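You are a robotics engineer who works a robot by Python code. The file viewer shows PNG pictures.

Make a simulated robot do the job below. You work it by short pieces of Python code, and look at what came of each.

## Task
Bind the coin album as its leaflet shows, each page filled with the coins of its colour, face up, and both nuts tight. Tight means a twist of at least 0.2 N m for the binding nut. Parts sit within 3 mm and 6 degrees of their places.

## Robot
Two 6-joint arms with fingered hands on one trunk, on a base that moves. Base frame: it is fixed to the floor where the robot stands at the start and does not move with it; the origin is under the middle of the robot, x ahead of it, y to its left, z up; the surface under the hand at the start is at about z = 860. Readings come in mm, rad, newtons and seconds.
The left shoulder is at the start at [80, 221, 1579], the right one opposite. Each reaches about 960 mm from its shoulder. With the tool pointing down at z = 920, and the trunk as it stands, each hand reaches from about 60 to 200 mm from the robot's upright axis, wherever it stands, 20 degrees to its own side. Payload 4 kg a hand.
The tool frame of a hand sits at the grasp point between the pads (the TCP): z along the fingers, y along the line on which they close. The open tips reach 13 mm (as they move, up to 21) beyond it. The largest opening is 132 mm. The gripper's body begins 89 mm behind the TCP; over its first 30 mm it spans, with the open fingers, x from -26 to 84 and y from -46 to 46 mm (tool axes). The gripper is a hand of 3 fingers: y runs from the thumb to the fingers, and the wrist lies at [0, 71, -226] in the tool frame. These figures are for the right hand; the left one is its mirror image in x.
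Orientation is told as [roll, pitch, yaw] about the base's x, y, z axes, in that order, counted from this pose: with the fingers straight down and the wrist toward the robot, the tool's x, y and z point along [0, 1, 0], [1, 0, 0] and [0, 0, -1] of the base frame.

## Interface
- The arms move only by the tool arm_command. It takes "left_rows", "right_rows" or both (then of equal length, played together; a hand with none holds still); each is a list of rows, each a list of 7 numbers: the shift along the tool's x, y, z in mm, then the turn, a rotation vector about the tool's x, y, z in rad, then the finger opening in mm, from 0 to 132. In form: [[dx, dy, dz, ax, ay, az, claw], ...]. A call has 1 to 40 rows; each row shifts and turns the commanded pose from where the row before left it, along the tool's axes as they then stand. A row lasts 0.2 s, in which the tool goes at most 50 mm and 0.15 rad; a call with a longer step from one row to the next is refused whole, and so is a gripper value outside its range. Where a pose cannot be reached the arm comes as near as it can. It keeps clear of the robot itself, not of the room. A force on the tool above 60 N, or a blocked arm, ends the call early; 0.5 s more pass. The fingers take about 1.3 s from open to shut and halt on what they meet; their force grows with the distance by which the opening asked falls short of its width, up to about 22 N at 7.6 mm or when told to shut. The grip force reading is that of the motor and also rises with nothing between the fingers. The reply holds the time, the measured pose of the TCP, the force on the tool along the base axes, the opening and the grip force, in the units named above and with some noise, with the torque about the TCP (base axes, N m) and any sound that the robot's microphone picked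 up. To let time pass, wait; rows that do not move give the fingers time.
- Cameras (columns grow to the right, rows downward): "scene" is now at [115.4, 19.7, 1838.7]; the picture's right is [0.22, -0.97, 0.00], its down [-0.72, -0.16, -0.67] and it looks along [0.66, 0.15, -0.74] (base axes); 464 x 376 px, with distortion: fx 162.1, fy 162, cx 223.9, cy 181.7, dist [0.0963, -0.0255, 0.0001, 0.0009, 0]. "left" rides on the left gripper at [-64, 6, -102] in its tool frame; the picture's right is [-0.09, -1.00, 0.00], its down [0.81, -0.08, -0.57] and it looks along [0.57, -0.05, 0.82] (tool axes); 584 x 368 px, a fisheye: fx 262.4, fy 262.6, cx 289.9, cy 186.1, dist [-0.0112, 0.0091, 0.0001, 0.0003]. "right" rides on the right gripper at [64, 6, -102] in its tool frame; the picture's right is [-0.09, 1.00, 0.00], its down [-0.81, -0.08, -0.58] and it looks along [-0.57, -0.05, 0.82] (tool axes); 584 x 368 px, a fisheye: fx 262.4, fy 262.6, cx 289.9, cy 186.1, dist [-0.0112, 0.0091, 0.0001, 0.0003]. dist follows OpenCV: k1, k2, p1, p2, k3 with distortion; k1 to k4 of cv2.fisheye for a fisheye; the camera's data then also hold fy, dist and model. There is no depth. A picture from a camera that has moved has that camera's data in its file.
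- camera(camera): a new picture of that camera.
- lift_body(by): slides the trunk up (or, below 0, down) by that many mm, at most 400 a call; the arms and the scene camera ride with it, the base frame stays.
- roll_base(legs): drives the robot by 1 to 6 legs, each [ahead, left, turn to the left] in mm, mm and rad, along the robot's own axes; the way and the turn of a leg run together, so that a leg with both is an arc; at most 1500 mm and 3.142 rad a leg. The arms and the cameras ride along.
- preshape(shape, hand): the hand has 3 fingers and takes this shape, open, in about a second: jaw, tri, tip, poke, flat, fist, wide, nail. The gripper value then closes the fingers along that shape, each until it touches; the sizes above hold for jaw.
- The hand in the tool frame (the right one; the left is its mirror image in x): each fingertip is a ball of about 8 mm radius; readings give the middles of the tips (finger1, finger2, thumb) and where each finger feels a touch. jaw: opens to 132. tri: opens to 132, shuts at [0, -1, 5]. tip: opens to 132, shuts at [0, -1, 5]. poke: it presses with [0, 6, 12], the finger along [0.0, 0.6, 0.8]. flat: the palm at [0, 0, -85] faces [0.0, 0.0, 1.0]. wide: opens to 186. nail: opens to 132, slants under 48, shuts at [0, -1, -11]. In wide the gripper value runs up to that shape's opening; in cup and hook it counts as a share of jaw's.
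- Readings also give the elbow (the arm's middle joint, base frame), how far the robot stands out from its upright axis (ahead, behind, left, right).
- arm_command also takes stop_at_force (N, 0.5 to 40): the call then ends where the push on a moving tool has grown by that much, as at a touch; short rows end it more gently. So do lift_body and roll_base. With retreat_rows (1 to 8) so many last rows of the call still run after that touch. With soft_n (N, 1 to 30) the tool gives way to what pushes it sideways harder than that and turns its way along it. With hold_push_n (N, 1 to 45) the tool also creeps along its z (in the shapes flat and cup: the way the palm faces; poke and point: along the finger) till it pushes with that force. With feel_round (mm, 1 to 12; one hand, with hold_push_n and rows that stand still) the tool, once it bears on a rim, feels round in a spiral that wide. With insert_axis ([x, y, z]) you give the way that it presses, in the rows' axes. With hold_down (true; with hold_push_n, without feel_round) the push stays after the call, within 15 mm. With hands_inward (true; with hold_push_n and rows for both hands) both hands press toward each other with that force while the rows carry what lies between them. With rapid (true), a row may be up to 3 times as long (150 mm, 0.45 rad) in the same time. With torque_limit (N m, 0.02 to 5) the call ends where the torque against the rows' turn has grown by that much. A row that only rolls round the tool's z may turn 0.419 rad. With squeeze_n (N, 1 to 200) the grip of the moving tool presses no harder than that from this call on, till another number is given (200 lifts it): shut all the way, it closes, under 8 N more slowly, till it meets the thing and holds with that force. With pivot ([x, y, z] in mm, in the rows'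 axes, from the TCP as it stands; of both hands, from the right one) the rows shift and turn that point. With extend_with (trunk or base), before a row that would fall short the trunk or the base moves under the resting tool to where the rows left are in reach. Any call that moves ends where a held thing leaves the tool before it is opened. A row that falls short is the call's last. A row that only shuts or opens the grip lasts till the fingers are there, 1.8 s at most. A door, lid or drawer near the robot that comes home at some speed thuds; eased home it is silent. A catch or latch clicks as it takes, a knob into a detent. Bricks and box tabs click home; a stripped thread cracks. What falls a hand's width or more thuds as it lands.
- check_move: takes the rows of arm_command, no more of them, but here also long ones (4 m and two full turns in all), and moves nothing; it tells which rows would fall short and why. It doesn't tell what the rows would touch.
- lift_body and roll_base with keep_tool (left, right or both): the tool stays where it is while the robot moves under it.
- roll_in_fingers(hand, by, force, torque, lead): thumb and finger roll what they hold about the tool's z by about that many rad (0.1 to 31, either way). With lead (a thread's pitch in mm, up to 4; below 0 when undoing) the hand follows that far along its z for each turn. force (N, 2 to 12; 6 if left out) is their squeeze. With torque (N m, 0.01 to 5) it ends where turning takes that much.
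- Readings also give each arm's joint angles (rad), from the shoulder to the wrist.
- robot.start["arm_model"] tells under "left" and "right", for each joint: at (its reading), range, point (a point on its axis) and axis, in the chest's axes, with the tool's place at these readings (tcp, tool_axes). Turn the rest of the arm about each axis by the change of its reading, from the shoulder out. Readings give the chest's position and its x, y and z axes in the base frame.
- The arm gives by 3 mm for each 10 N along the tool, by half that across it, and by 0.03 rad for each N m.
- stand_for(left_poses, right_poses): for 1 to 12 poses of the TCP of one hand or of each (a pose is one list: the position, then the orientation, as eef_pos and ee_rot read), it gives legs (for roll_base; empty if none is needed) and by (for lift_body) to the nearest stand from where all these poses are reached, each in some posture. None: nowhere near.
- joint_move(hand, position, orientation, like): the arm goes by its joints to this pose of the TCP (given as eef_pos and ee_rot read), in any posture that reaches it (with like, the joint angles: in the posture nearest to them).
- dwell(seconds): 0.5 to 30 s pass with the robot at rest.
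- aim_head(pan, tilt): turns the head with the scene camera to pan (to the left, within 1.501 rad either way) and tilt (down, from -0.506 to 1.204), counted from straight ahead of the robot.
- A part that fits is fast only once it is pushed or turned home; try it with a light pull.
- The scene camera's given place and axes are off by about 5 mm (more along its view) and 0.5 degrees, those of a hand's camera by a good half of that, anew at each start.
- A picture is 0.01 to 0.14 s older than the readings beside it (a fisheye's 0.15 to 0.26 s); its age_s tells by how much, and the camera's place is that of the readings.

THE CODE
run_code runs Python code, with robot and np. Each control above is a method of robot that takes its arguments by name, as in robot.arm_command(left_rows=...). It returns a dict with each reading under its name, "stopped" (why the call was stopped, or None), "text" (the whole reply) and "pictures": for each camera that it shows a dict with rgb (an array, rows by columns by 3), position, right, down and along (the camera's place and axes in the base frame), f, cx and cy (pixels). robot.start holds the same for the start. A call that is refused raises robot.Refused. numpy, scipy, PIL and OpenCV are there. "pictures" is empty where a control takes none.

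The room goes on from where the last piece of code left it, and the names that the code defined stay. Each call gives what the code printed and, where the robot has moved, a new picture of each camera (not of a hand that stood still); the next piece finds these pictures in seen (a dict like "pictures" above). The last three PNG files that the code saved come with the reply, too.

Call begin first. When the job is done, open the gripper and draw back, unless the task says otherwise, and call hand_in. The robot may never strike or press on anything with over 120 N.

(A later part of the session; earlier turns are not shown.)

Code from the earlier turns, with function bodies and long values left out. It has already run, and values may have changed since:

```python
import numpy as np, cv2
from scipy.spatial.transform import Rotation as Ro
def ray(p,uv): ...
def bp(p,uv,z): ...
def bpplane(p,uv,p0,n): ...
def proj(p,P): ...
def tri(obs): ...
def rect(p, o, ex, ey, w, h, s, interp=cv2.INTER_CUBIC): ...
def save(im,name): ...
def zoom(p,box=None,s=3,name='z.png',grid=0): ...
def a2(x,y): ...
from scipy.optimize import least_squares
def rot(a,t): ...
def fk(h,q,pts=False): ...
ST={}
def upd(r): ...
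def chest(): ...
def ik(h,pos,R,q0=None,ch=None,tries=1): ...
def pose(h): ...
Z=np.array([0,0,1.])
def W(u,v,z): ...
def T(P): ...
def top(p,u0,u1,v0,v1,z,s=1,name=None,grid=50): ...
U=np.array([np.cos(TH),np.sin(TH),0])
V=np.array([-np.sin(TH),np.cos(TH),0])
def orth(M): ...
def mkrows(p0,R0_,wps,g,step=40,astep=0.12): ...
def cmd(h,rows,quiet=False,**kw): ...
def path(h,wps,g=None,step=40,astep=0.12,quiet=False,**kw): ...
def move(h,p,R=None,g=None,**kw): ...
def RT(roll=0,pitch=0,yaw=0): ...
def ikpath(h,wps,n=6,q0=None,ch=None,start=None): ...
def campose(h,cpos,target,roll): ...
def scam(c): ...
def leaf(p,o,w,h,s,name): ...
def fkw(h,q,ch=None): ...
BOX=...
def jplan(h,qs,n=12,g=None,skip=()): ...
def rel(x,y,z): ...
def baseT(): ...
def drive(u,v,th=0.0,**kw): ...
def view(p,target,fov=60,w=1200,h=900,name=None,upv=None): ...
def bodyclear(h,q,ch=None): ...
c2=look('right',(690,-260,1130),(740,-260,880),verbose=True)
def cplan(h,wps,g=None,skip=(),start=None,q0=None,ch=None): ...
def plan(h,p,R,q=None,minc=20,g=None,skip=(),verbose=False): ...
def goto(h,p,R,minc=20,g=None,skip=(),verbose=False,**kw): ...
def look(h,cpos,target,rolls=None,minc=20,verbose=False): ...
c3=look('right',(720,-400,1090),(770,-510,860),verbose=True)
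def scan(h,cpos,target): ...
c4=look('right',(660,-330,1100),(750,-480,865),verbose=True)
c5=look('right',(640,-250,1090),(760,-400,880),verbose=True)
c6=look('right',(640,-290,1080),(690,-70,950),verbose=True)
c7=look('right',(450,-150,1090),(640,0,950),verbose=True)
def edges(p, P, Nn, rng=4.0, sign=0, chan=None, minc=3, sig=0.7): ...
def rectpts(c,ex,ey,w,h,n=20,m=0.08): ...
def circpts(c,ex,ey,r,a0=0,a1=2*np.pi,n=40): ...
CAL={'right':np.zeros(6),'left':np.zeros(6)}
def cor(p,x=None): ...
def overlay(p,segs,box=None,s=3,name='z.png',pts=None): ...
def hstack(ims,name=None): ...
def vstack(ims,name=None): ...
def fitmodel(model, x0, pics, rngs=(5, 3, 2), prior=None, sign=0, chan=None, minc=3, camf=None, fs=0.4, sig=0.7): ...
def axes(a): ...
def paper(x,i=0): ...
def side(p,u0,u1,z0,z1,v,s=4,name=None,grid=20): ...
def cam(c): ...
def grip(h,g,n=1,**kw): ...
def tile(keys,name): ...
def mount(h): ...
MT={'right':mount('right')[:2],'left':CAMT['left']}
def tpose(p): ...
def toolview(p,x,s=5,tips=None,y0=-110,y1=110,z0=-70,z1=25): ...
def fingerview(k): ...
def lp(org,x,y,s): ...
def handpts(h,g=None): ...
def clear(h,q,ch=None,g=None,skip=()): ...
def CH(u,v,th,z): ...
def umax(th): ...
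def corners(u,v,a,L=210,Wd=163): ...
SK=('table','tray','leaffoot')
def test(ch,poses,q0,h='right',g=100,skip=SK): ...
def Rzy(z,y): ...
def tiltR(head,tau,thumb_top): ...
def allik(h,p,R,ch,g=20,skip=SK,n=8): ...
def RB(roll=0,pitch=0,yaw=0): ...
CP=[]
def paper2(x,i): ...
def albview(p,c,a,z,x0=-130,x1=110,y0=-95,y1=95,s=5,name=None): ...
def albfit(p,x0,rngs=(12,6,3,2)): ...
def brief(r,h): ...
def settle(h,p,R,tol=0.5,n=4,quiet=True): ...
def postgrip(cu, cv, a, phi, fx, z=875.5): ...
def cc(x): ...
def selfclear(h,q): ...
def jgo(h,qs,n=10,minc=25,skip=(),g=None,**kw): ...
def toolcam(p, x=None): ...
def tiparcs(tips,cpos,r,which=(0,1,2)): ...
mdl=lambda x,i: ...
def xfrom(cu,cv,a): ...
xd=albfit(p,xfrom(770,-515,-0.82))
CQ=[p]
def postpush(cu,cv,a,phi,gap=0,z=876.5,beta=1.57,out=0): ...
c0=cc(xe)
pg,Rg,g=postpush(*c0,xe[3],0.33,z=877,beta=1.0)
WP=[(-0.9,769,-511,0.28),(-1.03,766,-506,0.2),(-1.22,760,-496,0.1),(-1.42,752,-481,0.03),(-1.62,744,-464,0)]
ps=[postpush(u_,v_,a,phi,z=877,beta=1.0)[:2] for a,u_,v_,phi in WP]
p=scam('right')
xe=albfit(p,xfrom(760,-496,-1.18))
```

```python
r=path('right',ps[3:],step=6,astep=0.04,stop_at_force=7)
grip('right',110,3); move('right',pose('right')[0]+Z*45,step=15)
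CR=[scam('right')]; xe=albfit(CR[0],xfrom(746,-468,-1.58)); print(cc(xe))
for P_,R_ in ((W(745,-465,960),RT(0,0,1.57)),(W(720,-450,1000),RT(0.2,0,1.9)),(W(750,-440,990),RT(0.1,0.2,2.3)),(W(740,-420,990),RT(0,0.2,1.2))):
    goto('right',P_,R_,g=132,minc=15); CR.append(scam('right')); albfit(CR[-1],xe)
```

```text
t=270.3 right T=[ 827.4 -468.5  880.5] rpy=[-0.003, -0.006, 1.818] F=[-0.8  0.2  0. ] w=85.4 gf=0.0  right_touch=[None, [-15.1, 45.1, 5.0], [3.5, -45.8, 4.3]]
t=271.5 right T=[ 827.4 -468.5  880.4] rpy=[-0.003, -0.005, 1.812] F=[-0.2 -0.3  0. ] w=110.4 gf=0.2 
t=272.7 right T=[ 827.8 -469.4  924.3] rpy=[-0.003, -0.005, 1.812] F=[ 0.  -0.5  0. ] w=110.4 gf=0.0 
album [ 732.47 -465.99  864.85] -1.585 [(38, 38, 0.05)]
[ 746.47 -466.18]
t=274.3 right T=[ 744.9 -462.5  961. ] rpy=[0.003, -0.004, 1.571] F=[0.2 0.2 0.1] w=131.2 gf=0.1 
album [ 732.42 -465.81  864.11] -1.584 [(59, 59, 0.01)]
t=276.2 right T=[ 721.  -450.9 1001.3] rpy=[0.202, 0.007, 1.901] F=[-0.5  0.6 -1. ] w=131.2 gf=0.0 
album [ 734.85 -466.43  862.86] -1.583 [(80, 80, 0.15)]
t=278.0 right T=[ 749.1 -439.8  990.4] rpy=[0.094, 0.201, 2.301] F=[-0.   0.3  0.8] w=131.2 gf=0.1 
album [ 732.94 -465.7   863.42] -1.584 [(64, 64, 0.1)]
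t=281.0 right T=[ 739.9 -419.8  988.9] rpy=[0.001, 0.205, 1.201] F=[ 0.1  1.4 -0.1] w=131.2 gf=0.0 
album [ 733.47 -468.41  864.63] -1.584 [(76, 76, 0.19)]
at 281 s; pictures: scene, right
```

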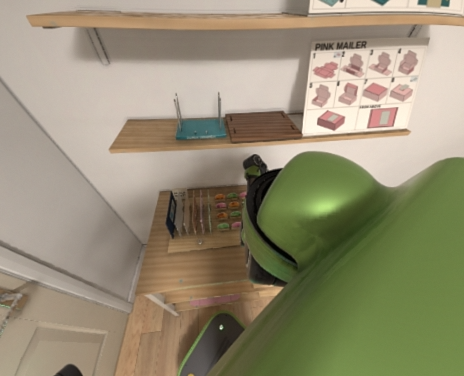

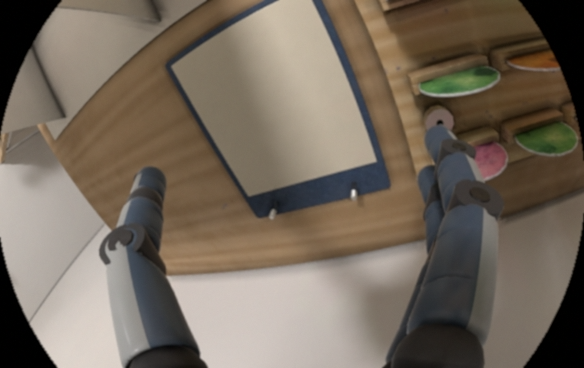

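```python
G0=[c2,c3,c4,c5]+CP[:3]; G1=CQ[:1]+CQ[2:]; G2=CR
pics=G0+G1+G2; grp=[0]*len(G0)+[1]*len(G1)+[2]*len(G2)
A0=[np.r_[784.4,-563,0.373],np.r_[762.4,-523.4,-0.771],np.r_[733,-466,-1.584]]
# stage 1: per view edge sets from a free single-view fit
OB=[]
for p,gi in zip(pics,grp):
    a=A0[gi]; x,q,E=fitmodel(paper,[a[0],a[1],864.5,a[2],171,150.3],[cor(p)],sign=-1,prior=[99,99,3,9,0.5,0.5],rngs=(8,4,2),minc=8)
    Es=[edges(cor(p),P,N,2,-1,None,8) for P,N in paper(x)]
    OB.append([np.concatenate([e[k] for e in Es]) for k in range(3)]); print(gi,x,q)
def ba(usetcp=False,sp=0.8,sr=1.5):
    n=len(pics)
    def camv(i,x):
        p=pics[i]
        if usetcp and 'tcp' in p:
            tp,tR=p['tcp']; p=dict(p); p['position']=tp+tR@MT['right'][0]; p['right'],p['down'],p['along']=(tR@MT['right'][1]).T
        return cor(p,x[:6]+x[18+6*i:24+6*i])
    def res(x):
        out=[]
        for i in range(n):
            g=x[9+3*grp[i]:12+3*grp[i]]; uv=proj(camv(i,x),np.vstack([P for P,_ in paper([g[0],g[1],x[6],g[2],x[7],x[8]])]))
            e,nn,ok=OB[i]; out.append((((uv-e)*nn).sum(1)[ok])/0.3)
        out.append(x[:6]/np.array([3,3,3,5,5,5])); out.append([(x[6]-864.5)/0.6]); out.append((x[18:].reshape(-1,6)/np.array([sp]*3+[sr]*3)).ravel())
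        return np.concatenate(out)
    r=least_squares(res,np.r_[CAL['right'],864.5,171,150.3,np.concatenate(A0),np.zeros(6*n)],loss='soft_l1',f_scale=2)
    C=np.linalg.inv(r.jac.T@r.jac); print(r.cost,r.x[:9],np.sqrt(np.diag(C))[:9],r.x[18:].reshape(-1,6).std(0)); return r.x
xb1=ba(False); xb2_=ba(True)
```

```text
0 [ 783.96 -564.7   862.62    0.38  170.64  150.58] [(78, 77, 0.0)]
0 [ 783.9  -563.54  863.38    0.37  171.    150.25] [(80, 80, 0.02)]
0 [ 783.03 -563.58  863.5     0.37  170.81  150.47] [(78, 77, 0.01)]
0 [ 784.24 -563.68  863.13    0.38  170.8   150.46] [(80, 78, 0.02)]
0 [ 786.01 -566.06  863.93    0.37  170.86  150.44] [(60, 59, 0.04)]
0 [ 785.12 -562.95  863.78    0.37  170.95  150.33] [(72, 72, 0.02)]
0 [ 784.84 -563.06  863.96    0.38  171.04  150.24] [(75, 75, 0.09)]
1 [ 762.59 -522.87  864.44   -0.77  171.    150.3 ] [(38, 38, 0.02)]
1 [ 764.96 -526.79  863.99   -0.77  170.54  150.87] [(80, 80, 0.01)]
1 [ 763.24 -523.87  863.75   -0.77  171.    150.27] [(51, 51, 0.01)]
1 [ 762.22 -523.93  864.06   -0.77  171.    150.29] [(42, 42, 0.01)]
2 [ 732.48 -465.98  864.83   -1.58  171.    150.31] [(38, 38, 0.05)]
2 [ 732.4  -465.81  864.12   -1.58  171.    150.29] [(59, 59, 0.01)]
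2 [ 734.8  -466.43  862.89   -1.58  170.68  150.57] [(80, 80, 0.01)]
2 [ 732.95 -465.73  863.42   -1.58  170.8   150.48] [(64, 64, 0.09)]
2 [ 733.46 -468.53  864.6    -1.58  170.64  150.79] [(76, 76, 0.01)]
68.03235069064938 [ -0.13  -0.65   0.88   0.61   1.91  -3.49 865.14 168.95 148.97] [0.56 0.45 0.88 0.77 0.91 1.52 0.54 0.46 0.4 ] [0.39 0.51 0.49 0.53 0.75 0.65]
74.03691338529467 [  1.19  -1.18   0.81   0.48   1.6   -2.78 864.89 168.9  148.9 ] [0.56 0.45 0.87 0.77 0.92 1.54 0.51 0.47 0.41] [0.51 0.54 0.69 0.54 0.79 0.81]
at 281 s; pictures: none, as the robot has not moved
```

```python
CAL['right']=xb1[:6].copy(); PW,PH=169.0,149.0
def albfit(p,x0,rngs=(12,6,3,2),quiet=False):
    x,q,E=fitmodel(paper,np.r_[x0[:2],864.8,x0[3],PW,PH],[cor(p)],sign=-1,prior=[99,99,3,9,0.01,0.01],rngs=rngs,minc=8)
    if not quiet: print('album',x[:3],round(x[3],3),q)
    return x
def sideplane(p,B,s=12,w=16,z0=-4,z1=32):
    # vertical plane through B that faces the camera
    o=np.array(p['position']); d=B-o; d[2]=0; d/=np.linalg.norm(d); rt=np.cross(d,Z)
    im=rect(p,B-rt*w/2+Z*z1,rt,-Z,w,z1-z0,s).copy()
    for z in range(0,z1,5): cv2.line(im,(0,int((z1-z)*s)),(14,int((z1-z)*s)),(255,255,0),1)
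    for x in (-3,0,3): cv2.line(im,(int((x+w/2)*s),0),(int((x+w/2)*s),40),(255,255,0),1); cv2.line(im,(int((x+w/2)*s),im.shape[0]-30),(int((x+w/2)*s),im.shape[0]),(255,255,0),1)
    return im
rows=[]
for sy in (1,-1):
    ims=[]
    for p,gi in ((c5,0),(CP[0],0),(CQ[2],1),(CQ[3],1),(CR[1],2),(CR[2],2),(CR[3],2),(CR[4],2)):
        a=A0[gi]; x=albfit(p,[a[0],a[1],0,a[2]],quiet=True); ex,ey=axes(x[3])
        ims.append(sideplane(cor(p),W(*x[:3])-ex*101.5+ey*44.5*sy))
    rows.append(hstack(ims))
vstack(rows,'a.png');
```

```text
at 281 s; pictures: a.png
```

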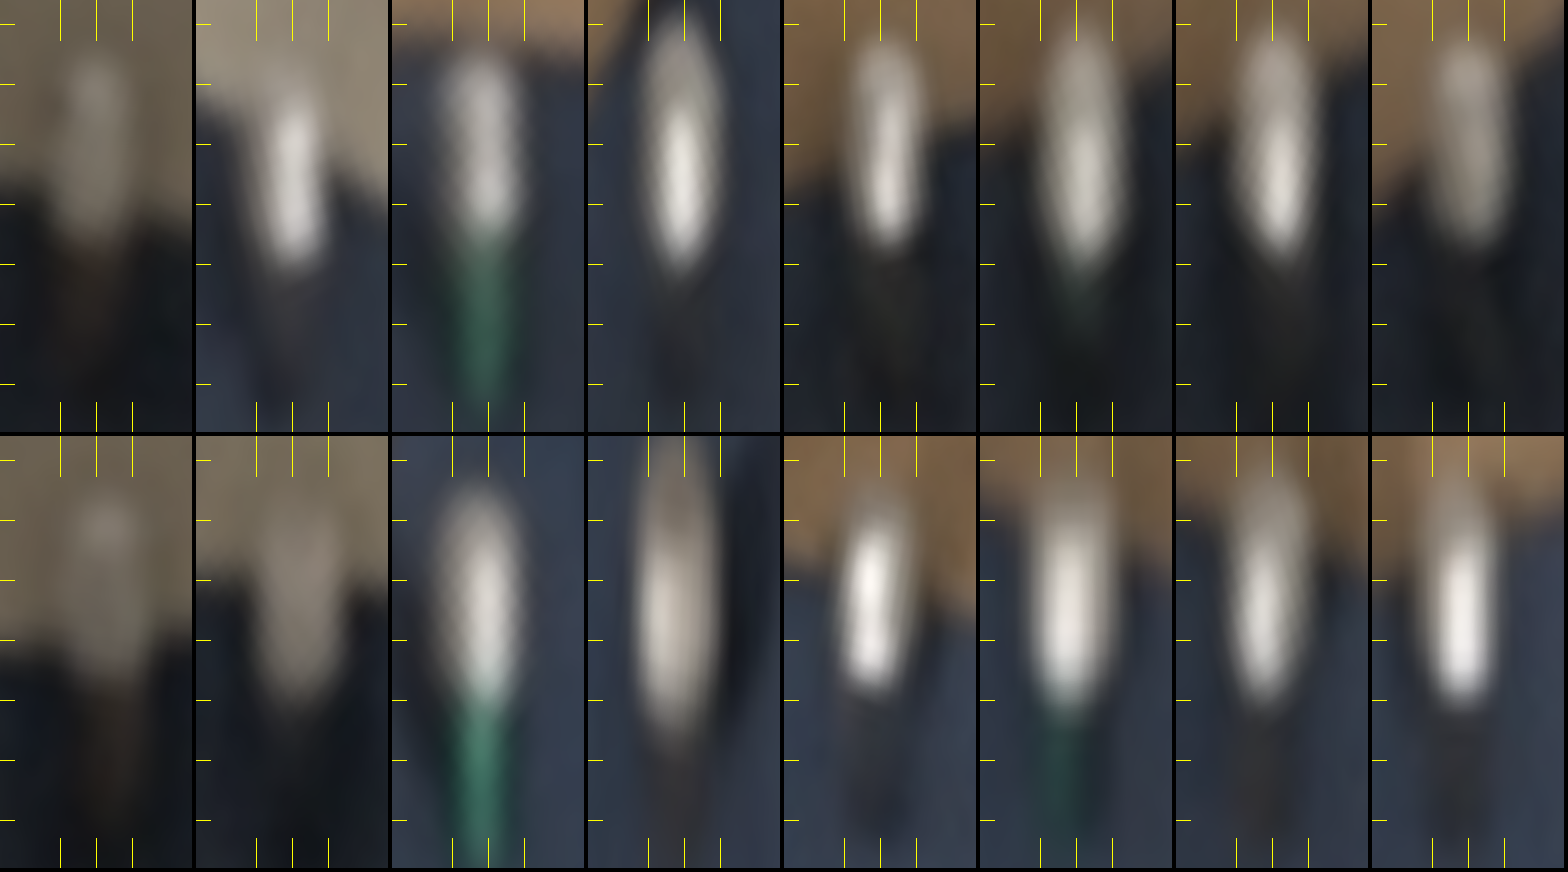

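```python
gp=[c6,CQ[1],CQ[2],c2]
def gview(p,v,s=4): return side(cor(p),575,800,860,1035,v,s)
vstack([hstack([gview(p,-83.5) for p in (c6,CQ[1])]),hstack([gview(p,-83.5) for p in (CQ[2],c2)])],'a.png');
```

```text
at 281 s; pictures: a.png
```

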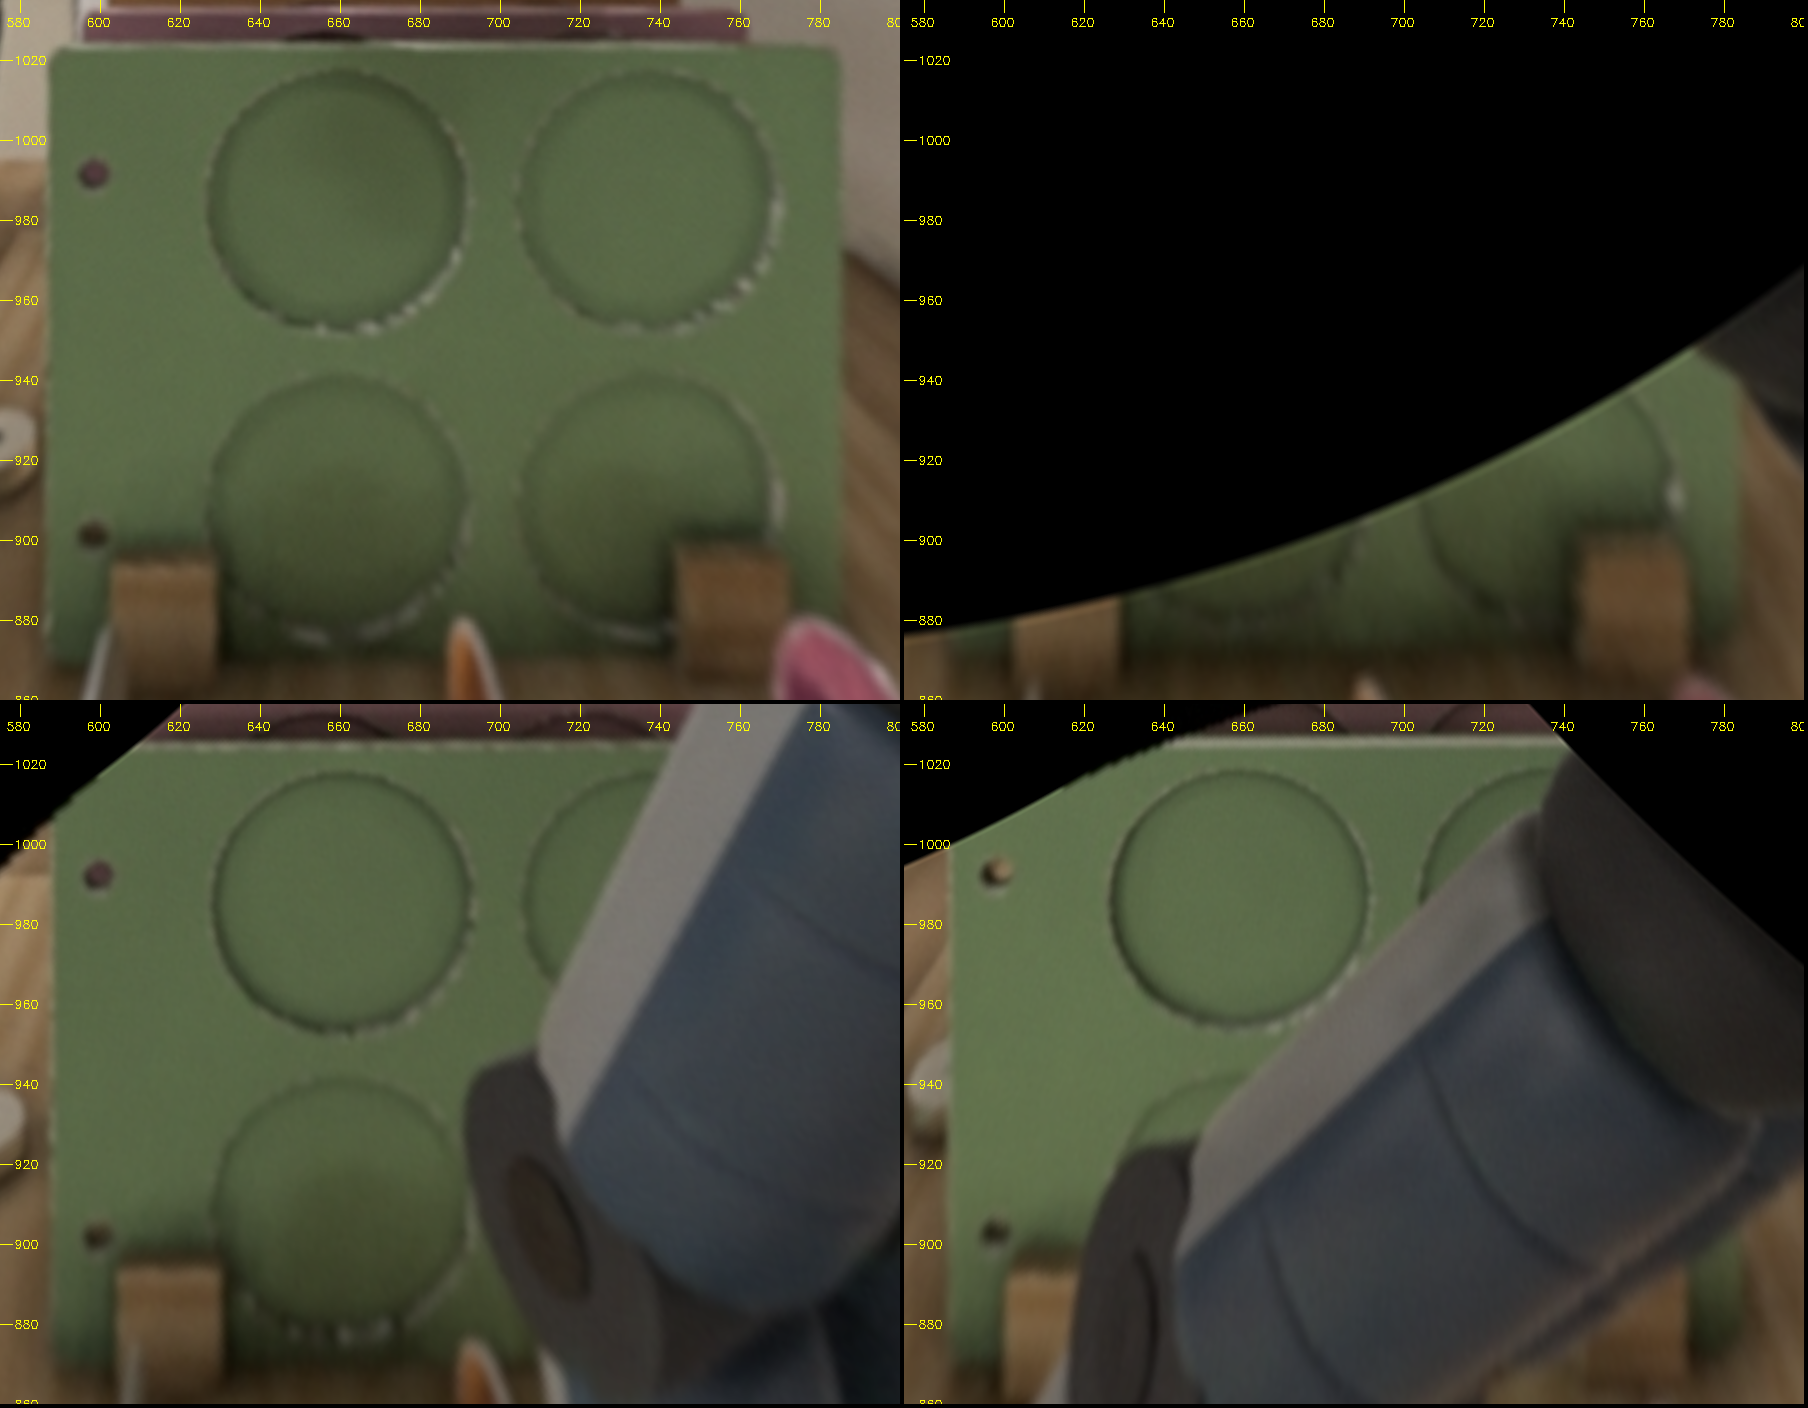

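```python
def front(p,v0,v1,z0,z1,u,s=4,name=None,grid=10):
    im=rect(p,W(u,v1,z1),-V,-Z,v1-v0,z1-z0,s).copy()
    for v in range(int(np.ceil(v0/grid))*grid,int(v1)+1,grid):
        X=int((v1-v)*s); cv2.line(im,(X,0),(X,12),(255,255,0),1)
        if v%20==0: cv2.putText(im,str(v),(X-14,26),0,0.4,(255,255,0),1)
    for z in range(int(np.ceil(z0/20))*20,int(z1)+1,20):
        Y=int((z1-z)*s); cv2.line(im,(0,Y),(12,Y),(255,255,0),1); cv2.putText(im,str(z),(14,Y+4),0,0.4,(255,255,0),1)
    if name: save(im,name)
    return im
front(cor(c7),-110,170,860,1050,587,5,'a.png')
RL=Rzy([1,0,-0.21],[0,-1,0])
def hoposes(cu,cv,z,a):
    ex,ey=axes(a); C=W(cu,cv,z)
    Rp=np.array([ex,ey,Z]).T              # page frame in the world
    Rr=np.array([U,Z,-V]).T; Cr=W(686,-82,946.8)   # page frame in the rack
    pl=W(600,-82,962)
    return (C+Rp@Rr.T@(pl-Cr),Rp@Rr.T@RL),(C-Z*2,RT(0,0,a+np.pi))
for bu,bv,th,z in ((-60,-150,0.4,1450),(-30,-180,0.3,1450),(0,-200,0.2,1450),(-60,-150,0.4,1400),(-100,-200,0.2,1400)):
    ch=CH(bu,bv,th,z); L,R_=hoposes(450,-20,945,0.4)
    print(bu,bv,th,z); print('  pickG',allik('left',W(600,-82,962),RL,ch,skip=SK+('rack',),n=6)); print('  up',allik('left',W(600,-82,1137),RL,ch,skip=SK+('rack',),n=6))
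    print('  hoL',allik('left',*L,ch,n=6,skip=())); print('  hoR',allik('right',*R_,ch,g=170,n=6,skip=()))
```

```text
-60 -150 0.4 1450
  pickG [([-0.9, 0.4, 0.9, -1.5, -1.2, 0.0], 0.84, (12.2, 'coins'))]
  up [([-0.9, 0.4, 1.5, -1.3, -1.3, -0.5], 0.74, (180.8, 'coins')), ([-0.9, 0.4, 1.5, 1.9, 1.3, 2.6], 0.38, (180.8, 'coins'))]
  hoL [([0.0, 0.4, 1.0, -2.3, 1.6, 1.3], 0.39, (27.6, 'table')), ([0.0, 0.4, 1.0, 0.8, -1.6, -1.9], 0.39, (27.6, 'table'))]
  hoR []
-30 -180 0.3 1450
  pickG [([-0.8, 0.2, 1.2, -1.5, -1.2, -0.1], 0.84, (12.2, 'coins'))]
  up [([-0.8, 0.2, 1.7, -1.3, -1.3, -0.6], 0.73, (180.8, 'coins')), ([-0.8, 0.2, 1.7, 1.9, 1.3, 2.6], 0.45, (180.8, 'coins'))]
  hoL [([0.2, 0.3, 1.2, -2.3, 1.7, 1.3], 0.28, (27.6, 'table')), ([0.2, 0.3, 1.2, 0.8, -1.7, -1.9], 0.28, (27.6, 'table'))]
  hoR [([-0.6, 0.1, 1.8, 2.8, 1.3, 0.5], 0.02, (36.3, 'rack'))]
0 -200 0.2 1450
  pickG [([-0.7, 0.0, 1.4, -1.4, -1.2, -0.1], 0.82, (12.2, 'coins'))]
  up [([-0.7, 0.1, 1.9, -1.3, -1.3, -0.6], 0.65, (180.8, 'coins')), ([-0.7, 0.1, 1.9, 1.9, 1.3, 2.5], 0.48, (180.8, 'coins'))]
  hoL [([0.4, 0.2, 1.3, -2.3, 1.8, 1.2], 0.18, (27.6, 'table')), ([0.4, 0.2, 1.3, 0.8, -1.8, -1.9], 0.18, (27.6, 'table'))]
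  hoR [([-0.7, 0.2, 1.7, 2.8, 1.3, 0.5], 0.06, (36.3, 'rack'))]
-60 -150 0.4 1400
  pickG [([-0.9, 0.4, 1.1, -1.4, -1.2, -0.1], 0.82, (12.2, 'coins')), ([-0.9, 0.4, 1.1, 1.7, 1.2, 3.0], 0.0, (12.2, 'coins'))]
  up [([-0.9, 0.4, 1.6, -1.3, -1.3, -0.6], 0.7, (180.8, 'coins')), ([-0.9, 0.4, 1.6, 1.9, 1.3, 2.5], 0.51, (180.8, 'coins'))]
  hoL [([0.0, 0.3, 1.2, -2.3, 1.7, 1.4], 0.28, (27.6, 'table')), ([0.0, 0.3, 1.2, 0.9, -1.7, -1.7], 0.28, (27.6, 'table'))]
  hoR []
-100 -200 0.2 1400
  pickG [([-0.6, 0.3, 1.3, -1.4, -1.1, -0.2], 0.9, (12.2, 'coins')), ([-0.6, 0.3, 1.3, 1.7, 1.1, 2.9], 0.06, (12.2, 'coins'))]
  up [([-0.6, 0.3, 1.7, -1.2, -1.2, -0.7], 0.77, (180.8, 'coins')), ([-0.6, 0.3, 1.7, 1.9, 1.2, 2.4], 0.57, (180.8, 'coins'))]
  hoL [([0.3, 0.4, 1.1, -2.3, 1.8, 1.3], 0.23, (27.6, 'table')), ([0.3, 0.4, 1.1, 0.8, -1.8, -1.8], 0.23, (27.6, 'table'))]
  hoR []
at 281 s; pictures: a.png
```

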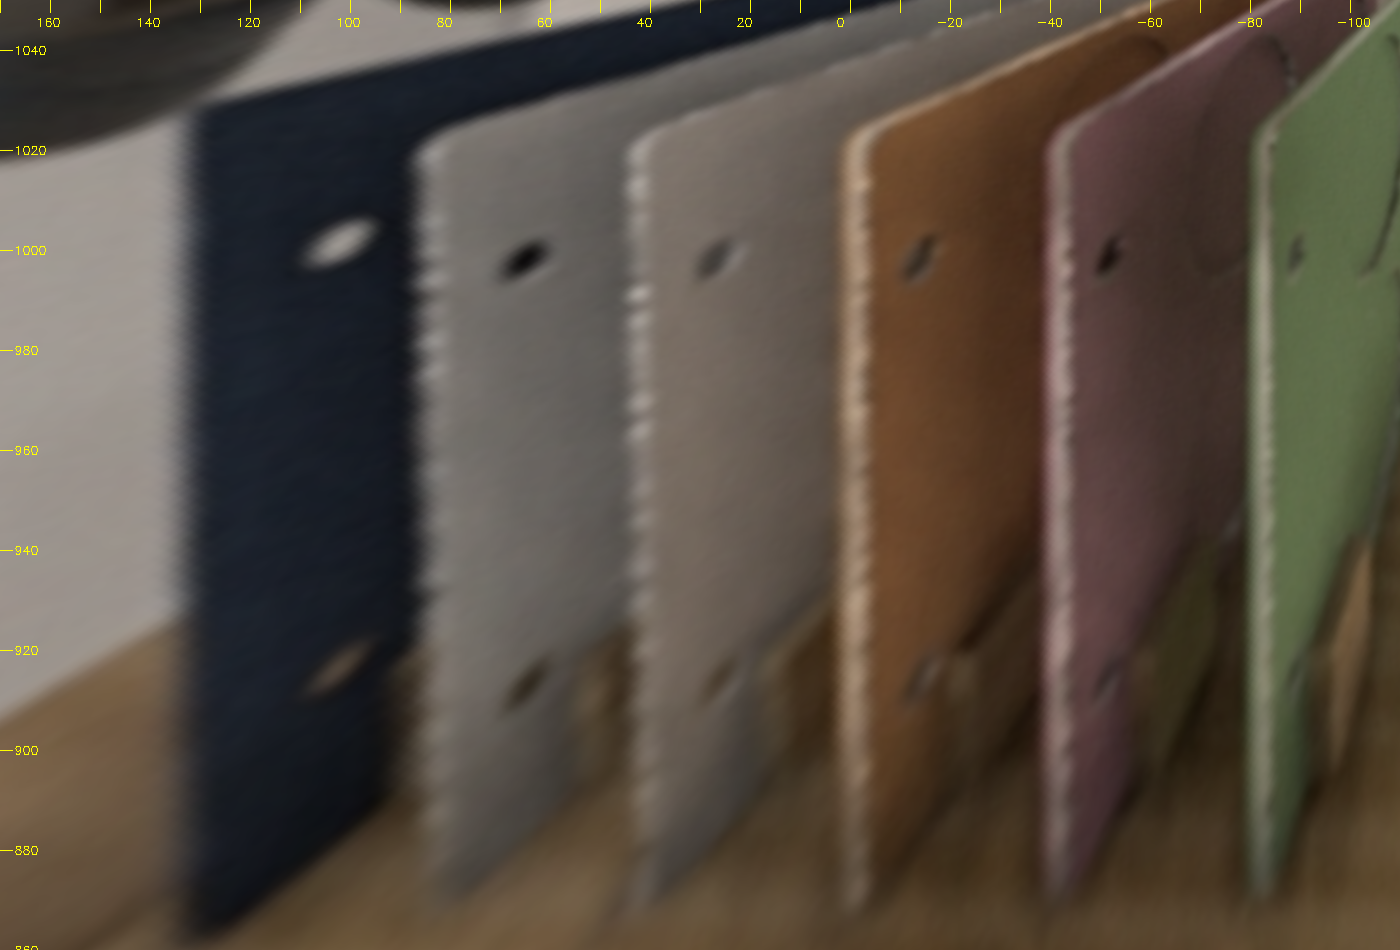

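```python
HELD={'left':None,'right':None}   # points of a held thing in the tool frame
def spheres(h,q,ch=None,g=None,held=True):
    p,R,P=fkw(h,q,ch); H=handpts(h,g); t=np.linspace(0,1,10)[:,None]
    S=[np.c_[p+H[:,:3]@R.T,H[:,3]],np.c_[P[2]*(1-t)+P[4]*t,55-12*t],np.c_[P[1]*(1-t)+P[2]*t,65+0*t]]
    if held and HELD[h] is not None: S.append(np.c_[p+HELD[h]@R.T,np.full(len(HELD[h]),3.)])
    return np.vstack(S)
def clear(h,q,ch=None,g=None,skip=()):
    S=spheres(h,q,ch,g); C=T(S[:,:3]); ks=[k for k in BOX if k not in skip]
    a=np.array([BOX[k][0] for k in ks])[:,None,:]; b=np.array([BOX[k][1] for k in ks])[:,None,:]
    d=np.linalg.norm(np.maximum(0,np.maximum(a-C,C-b)),axis=2)-S[:,3]
    i,j=np.unravel_index(d.argmin(),d.shape); best=(round(float(d[i,j]),1),ks[i],int(j))
    if 'other' not in skip:
        o='left' if h=='right' else 'right'; S2=spheres(o,ST[o+'_joint angles'],ch,held='oheld' not in skip)
        D=np.linalg.norm(S[:,None,:3]-S2[None,:,:3],axis=2)-S[:,None,3]-S2[None,:,3]
        i,j=np.unravel_index(D.argmin(),D.shape); best=min(best,(round(float(D[i,j]),1),'other',int(i)))
    return best
def sheetpts(L=198,Wd=152.5): return np.array([[x,y,0] for x in np.linspace(-L/2,L/2,7) for y in np.linspace(-Wd/2,Wd/2,5)])
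def lift_to(z,**kw):
    d=z-ST['chest position'][2]
    if abs(d)>8: r=upd(robot.lift_body(by=float(d),**kw)); print('chest',r['chest position'][2],r['stopped'])
def drivecheck(u,v,th,n=10,skip=()):
    u0,v0,t0=baseT(); z=ST['chest position'][2]; best=(1e9,)
    L=[(u0+(u-u0)*t,v0+(v-v0)*t,t0) for t in np.linspace(0,1,n)]+[(u,v,t0+(th-t0)*t) for t in np.linspace(0,1,n)]
    for a in L:
        for h in('left','right'): best=min(best,clear(h,ST[h+'_joint angles'],CH(*a,z),skip=skip+('other',))+(h,))
    return best
def sdrive(u,v,th,minc=25,skip=()):
    b=drivecheck(u,v,th,skip=skip)
    if b[0]<minc: raise RuntimeError(f'drive clearance {b}')
    return drive(u,v,th)
goto('right',W(640,-250,1020),RT(0,0,2.0),g=60)
print(drivecheck(-60,-120,0.8))
sdrive(-60,-120,0.8); print(T(pose('right')[0]),drivecheck(-50,-160,0.35))
```

```text
t=283.4 right T=[ 639.6 -251.6 1020.6] rpy=[0.0, 0.001, 1.994] F=[ 0.2 -0.4  0.2] w=59.2 gf=0.0 
(66.8, 'shelf', 14, 'right')
base [ -65.97 -124.93    0.8 ] None [400.0, 290.0, 315.0, 582.0]
[ 518.08 -252.96 1020.3 ] (-11.0, 'leaf9', 5, 'right')
at 286 s; pictures: scene, right, left
```

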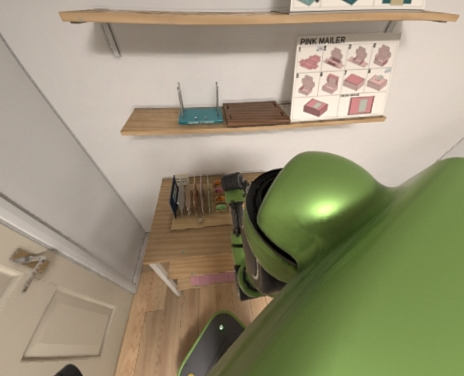

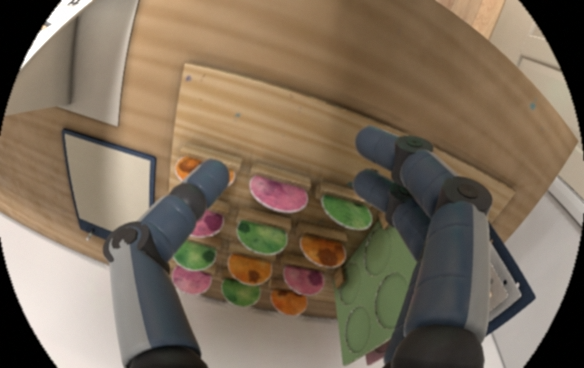

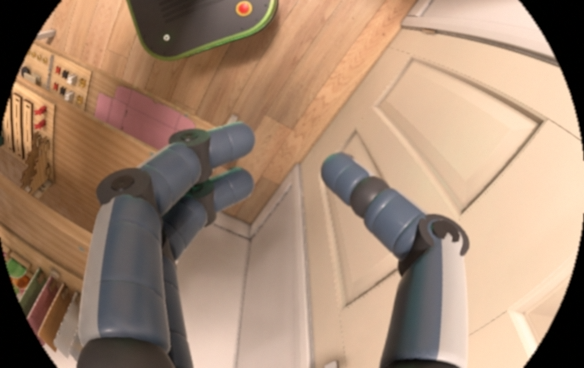

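```python
RPARK=(W(480,-290,1000),RT(0,0,2.35))
print(ik('right',*RPARK),ik('right',*RPARK,ch=CH(-50,-160,0.35,1450)))
goto('right',*RPARK)
drive(-50,-160,0.35,keep_tool='right'); brief(upd(robot.dwell(seconds=0.5)),'right')
upd(robot.aim_head(pan=-0.15,tilt=0.85))
PRE=(W(545,-82,985),RL)
e,q,m=ik('left',*PRE,[-0.85,0.3,0,1.0,-1.5,-1.2,0.0]); print(e,q,m,jplan('left',[q],g=14)[1],ST['left_joint angles'])
```

```text
(np.float64(5.675732922045545e-13), array([ 0.87, -0.18,  0.  ,  2.3 , -0.44, -1.57, -2.54]), np.float64(0.26208150276574926)) (np.float64(5.859701399195524e-14), array([ 0.05, -0.01,  0.  ,  2.14, -0.62, -1.73, -2.28]), np.float64(0.27818594925240725))
t=286.7 right T=[ 478.1 -289.6 1003.3] rpy=[-0.004, -0.006, 2.35] F=[ 0.1  0.  -0.2] w=59.5 gf=0.1 
base [ -51.05 -154.08    0.35] None [492.0, 290.0, 316.0, 377.0]
t=292.4 right T=[ 478.2 -289.8 1003.1] rpy=[0.0, 0.001, 2.346] F=[-0.2 -0.  -0.1] w=59.5 gf=0.0 
4.27518398287603e-13 [-0.89  0.17  0.    1.35 -1.42 -1.25 -0.13] 0.7614040737022856 (20.5, 'rack', 0) [-0.274, -0.408, 0.0, 2.487, -0.756, -1.918, -1.955]
at 294 s; pictures: scene, right, left
```

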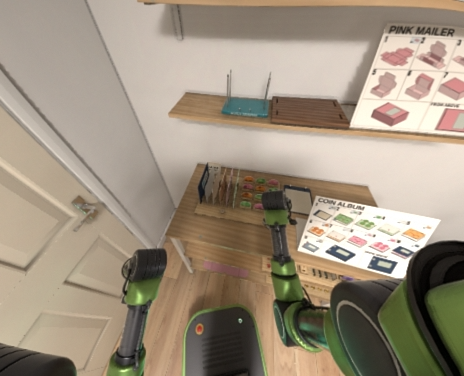

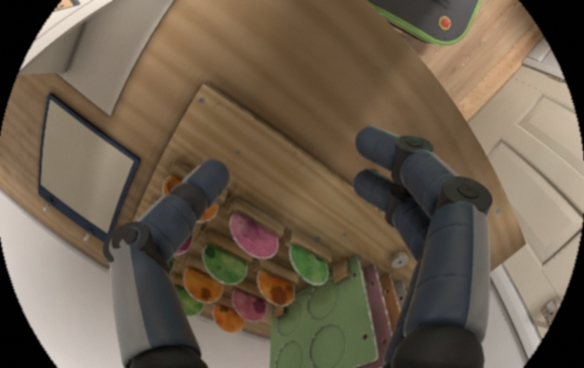

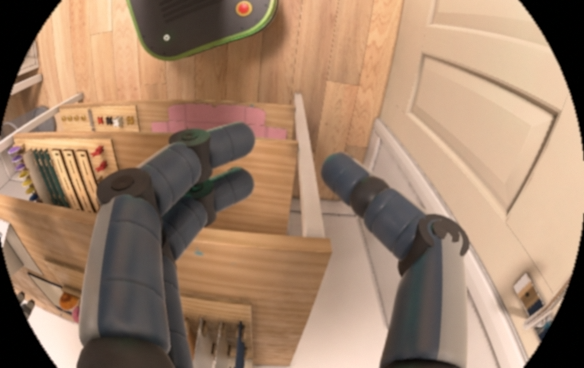

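```python
BOX['nut1']=([538,-40,860],[570,-8,885])
e,q0_,m=ik('left',W(500,-60,1010),RL,q)
jgo('left',[q0_],n=14,g=14)
move('left',W(550,-82.3,972),RL); settle('left',W(550,-82.3,972),RL,quiet=False)
pl=scam('left'); pr=cam('right'); print(ST['left_fingertips'])
zoom(pl,None,2,'a.png',grid=50);
```

```text
t=297.5 left T=[ 500.2  -60.7 1010.9] rpy=[1.364, 0.0, -1.569] F=[ 0.2 -0.5  0.6] w=12.7 gf=0.0 
t=298.7 left T=[548.3 -81.5 972.7] rpy=[1.364, -0.001, -1.571] F=[-0.3 -0.  -0.2] w=12.7 gf=0.0 
settled [-1.44 -0.46 -0.1 ]
[[-11.3, 15.0, 6.1], [12.3, 15.1, 6.3], [-0.3, -15.8, 4.9]]
at 302 s; pictures: scene, left, a.png
```

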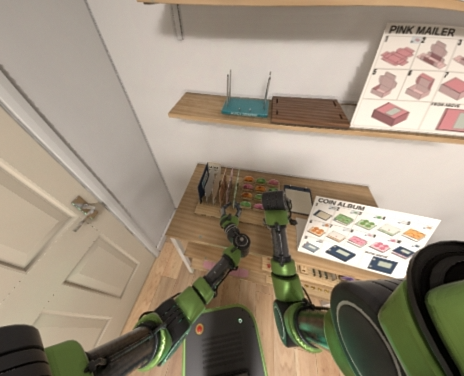

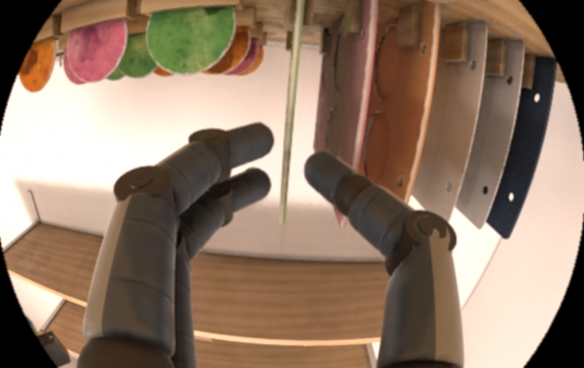

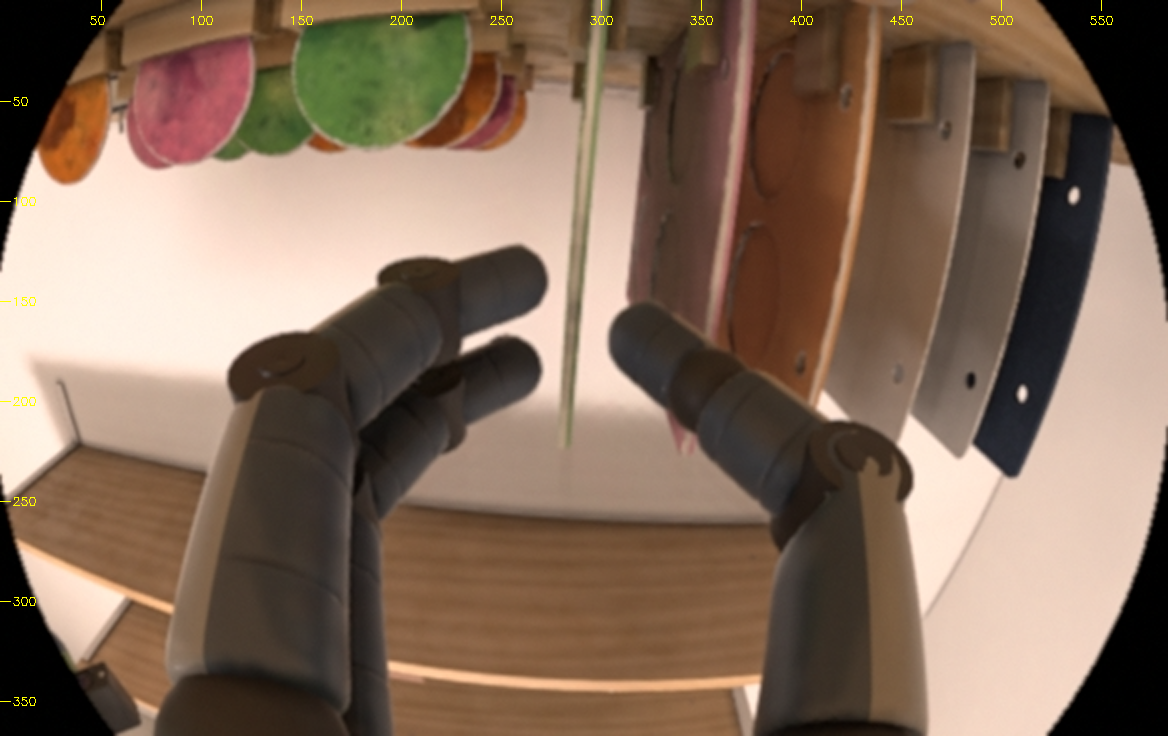

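```python
r=move('left',W(596.5,-82.3,962),RL,step=4,stop_at_force=2.5)
pl=scam('left')
r=cmd('left',[[0,0,0,0,0,0,0]]*6,squeeze_n=200); print(r['left_fingertips'])
```

```text
t=305.3 left T=[595.7 -82.6 964.3] rpy=[1.368, -0.001, -1.572] F=[-0.5 -0.   0.2] w=12.7 gf=0.0 
t=307.8 left T=[595.6 -82.6 964.1] rpy=[1.371, 0.001, -1.573] F=[ 0.1 -0.1  0.1] w=0.1 gf=22.1  left_touch=[[-12.1, 1.4, 4.8], [11.7, 1.6, 5.0], [-0.3, -2.3, 2.6]]
[[-12.1, 7.1, 5.1], [12.0, 7.5, 5.6], [-0.6, -8.1, 2.8]]
at 308 s; pictures: scene, left
```

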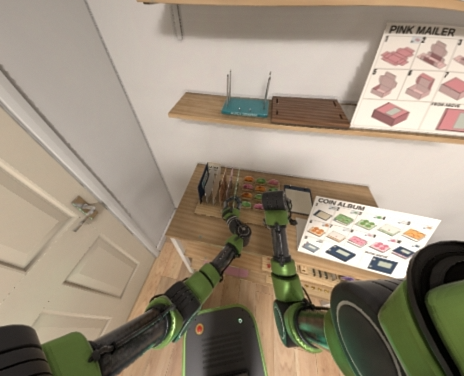

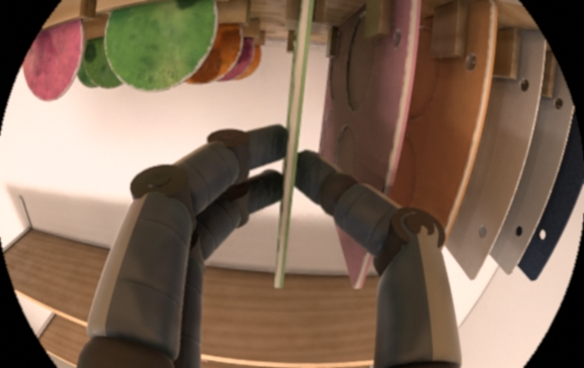

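```python
def pagepose_in_tool(h,C,Rp):
    p,R=pose(h); return R.T@(C-p),R.T@Rp
Rrack=np.array([U,Z,-V]).T
PT=pagepose_in_tool('left',W(686,-82.3,946.8),Rrack); HELD['left']=PT[0]+sheetpts()@PT[1].T
p0,R0l=pose('left')
r=move('left',p0+Z*40,R0l,step=4,stop_at_force=5)
r=upd(robot.dwell(seconds=1)); brief(r,'left')
pr=cam('right'); pl=cam('left')
side(cor(pr),560,820,860,1080,-84,4,'a.png');
```

```text
t=310.5 left T=[ 596.6  -83.  1003.7] rpy=[1.369, 0.001, -1.573] F=[ 0.1 -0.4 -1.5] w=0.4 gf=21.8  left_touch=[[-11.9, 1.7, 4.4], [11.8, 1.4, 4.4], [-0.9, -2.1, 2.8]]
t=311.5 left T=[ 596.8  -82.9 1003.6] rpy=[1.368, -0.001, -1.572] F=[ 0.4 -0.2 -0.6] w=0.4 gf=22.1  left_touch=[[-10.8, 1.7, 5.6], [11.3, 1.9, 5.8], [-0.3, -2.0, 4.0]]
at 311 s; pictures: scene, left, a.png
```

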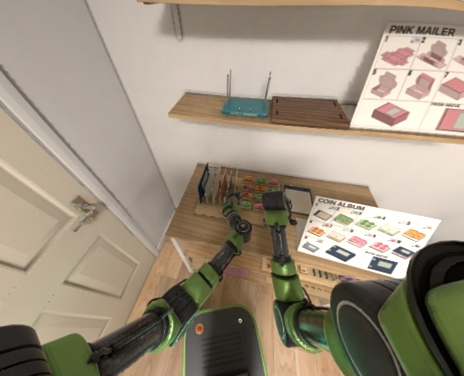

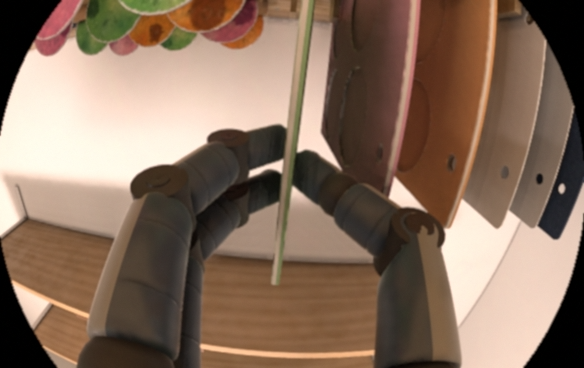

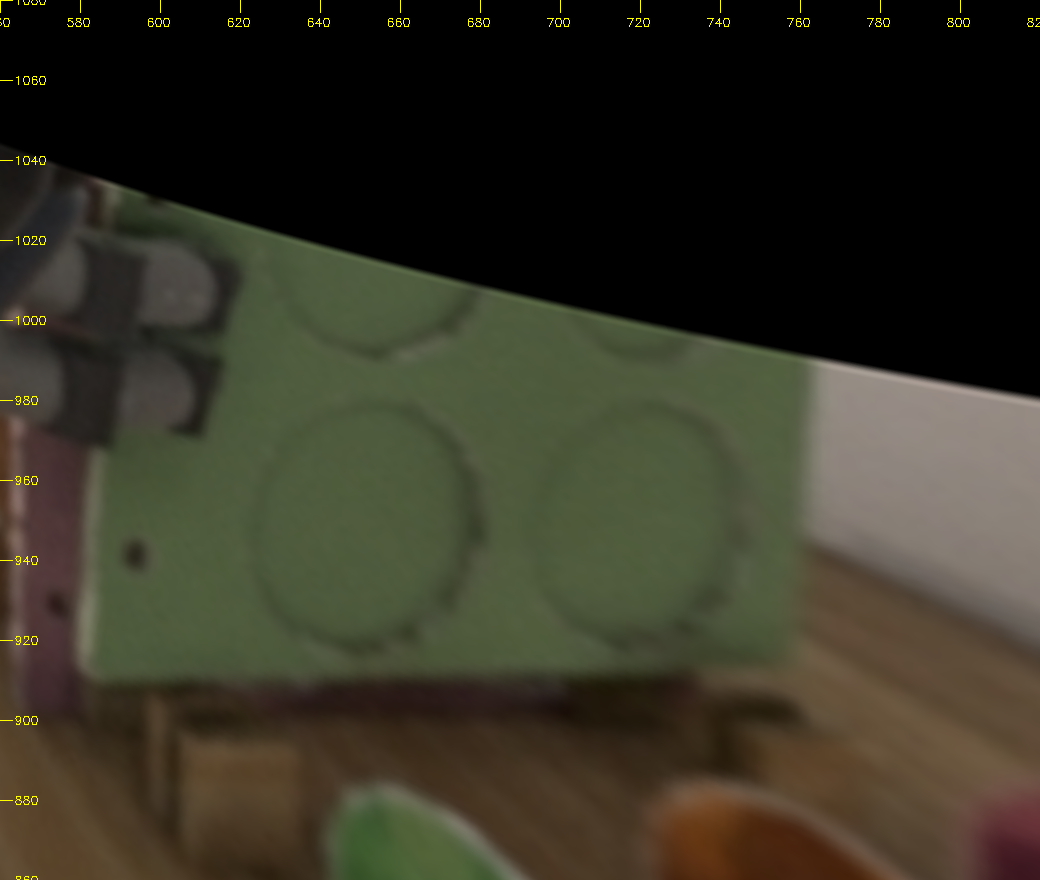

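```python
r=move('left',W(585,-90,1140),RL,step=20)
def holeft(cu,cv,z,a,PT):
    ex,ey=axes(a); Rp=np.array([ex,ey,Z]).T; R=Rp@PT[1].T; return W(cu,cv,z)-R@PT[0],R
HO=(445,-10,950,0.4)
pL,RLh=holeft(*HO,PT)
mid=holeft(520,-20,1110,0.9,PT)
print(cplan('left',[mid,(pL+Z*130,RLh),(pL,RLh)]))
```

```text
t=313.4 left T=[ 585.   -89.6 1140.6] rpy=[1.368, -0.001, -1.572] F=[ 0.6 -0.4 -0.5] w=0.4 gf=21.8  left_touch=[[-10.7, 1.7, 4.8], [11.1, 2.1, 4.8], [-0.8, -2.8, 3.9]]
{'err': np.float64(0.0), 'margin': np.float64(0.07), 'clear': (6.3, 'rack', 60), 'q': array([ 0.13,  0.32,  0.  ,  1.1 ,  0.84, -1.69, -1.87]), 'jump': np.float64(0.19)}
at 313 s; pictures: scene, left
```

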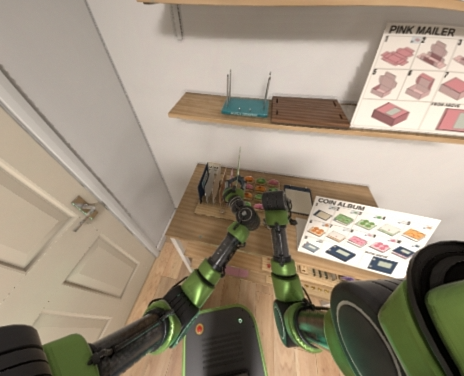

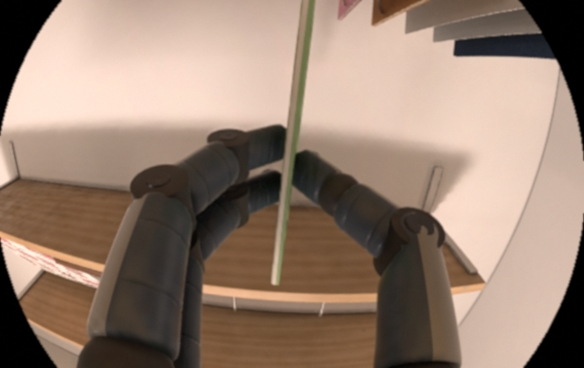

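```python
def interp(R0_,R1,t): return R0_@Ro.from_rotvec(Ro.from_matrix(R0_.T@R1).as_rotvec()*t).as_matrix()
for wps in ([(W(500,-40,1170),interp(RL,RLh,0.3)),(W(440,30,1120),interp(RL,RLh,0.7)),(pL+Z*70,RLh),(pL,RLh)],
            [(W(520,0,1165),interp(RL,RLh,0.3)),(W(460,70,1090),interp(RL,RLh,0.7)),(pL+Z*50,RLh),(pL,RLh)]):
    print(cplan('left',wps))
print(T(pL))
```

```text
{'err': np.float64(0.0), 'margin': np.float64(0.17), 'clear': (11.2, 'rack', 65), 'q': array([ 0.13,  0.32,  0.  ,  1.1 ,  0.84, -1.69, -1.87]), 'jump': np.float64(0.22)}
{'err': np.float64(0.0), 'margin': np.float64(0.21), 'clear': (-1.4, 'rack', 60), 'q': array([ 0.13,  0.32,  0.  ,  1.1 ,  0.84, -1.69, -1.87]), 'jump': np.float64(0.23)}
[425.73  80.01 950.26]
at 313 s; pictures: none, as the robot has not moved
```

```python
wps=[(W(530,-80,1180),RL),(W(470,-30,1185),interp(RL,RLh,0.3)),(W(430,40,1130),interp(RL,RLh,0.65)),(pL+Z*70,RLh),(pL,RLh)]
c_=cplan('left',wps); print(c_)
if c_['err']<0.5 and c_['clear'][0]>18:
    path('left',wps[:4],step=25,astep=0.08); r=upd(robot.dwell(seconds=1)); brief(r,'left'); pl=cam('left'); pr=cam('right')
```

```text
{'err': np.float64(0.0), 'margin': np.float64(0.17), 'clear': (9.9, 'other', 14), 'q': array([ 0.13,  0.32,  0.  ,  1.1 ,  0.84, -1.69, -1.87]), 'jump': np.float64(0.21)}
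at 313 s; pictures: none, as the robot has not moved
```

```python
wps=[(W(560,-60,1180),RL),(W(530,-20,1185),RL),(W(470,10,1185),interp(RL,RLh,0.3)),(W(430,55,1130),interp(RL,RLh,0.65)),(pL+Z*70,RLh),(pL,RLh)]
c_=cplan('left',wps); print(c_)
if c_['err']<0.5 and c_['clear'][0]>14:
    path('left',wps[:5],step=25,astep=0.08); r=upd(robot.dwell(seconds=1)); brief(r,'left'); pl=cam('left'); pr=cam('right')
```

```text
{'err': np.float64(0.0), 'margin': np.float64(0.17), 'clear': (13.4, 'rack', 69), 'q': array([ 0.13,  0.32,  0.  ,  1.1 ,  0.84, -1.69, -1.87]), 'jump': np.float64(0.21)}
at 313 s; pictures: none, as the robot has not moved
```

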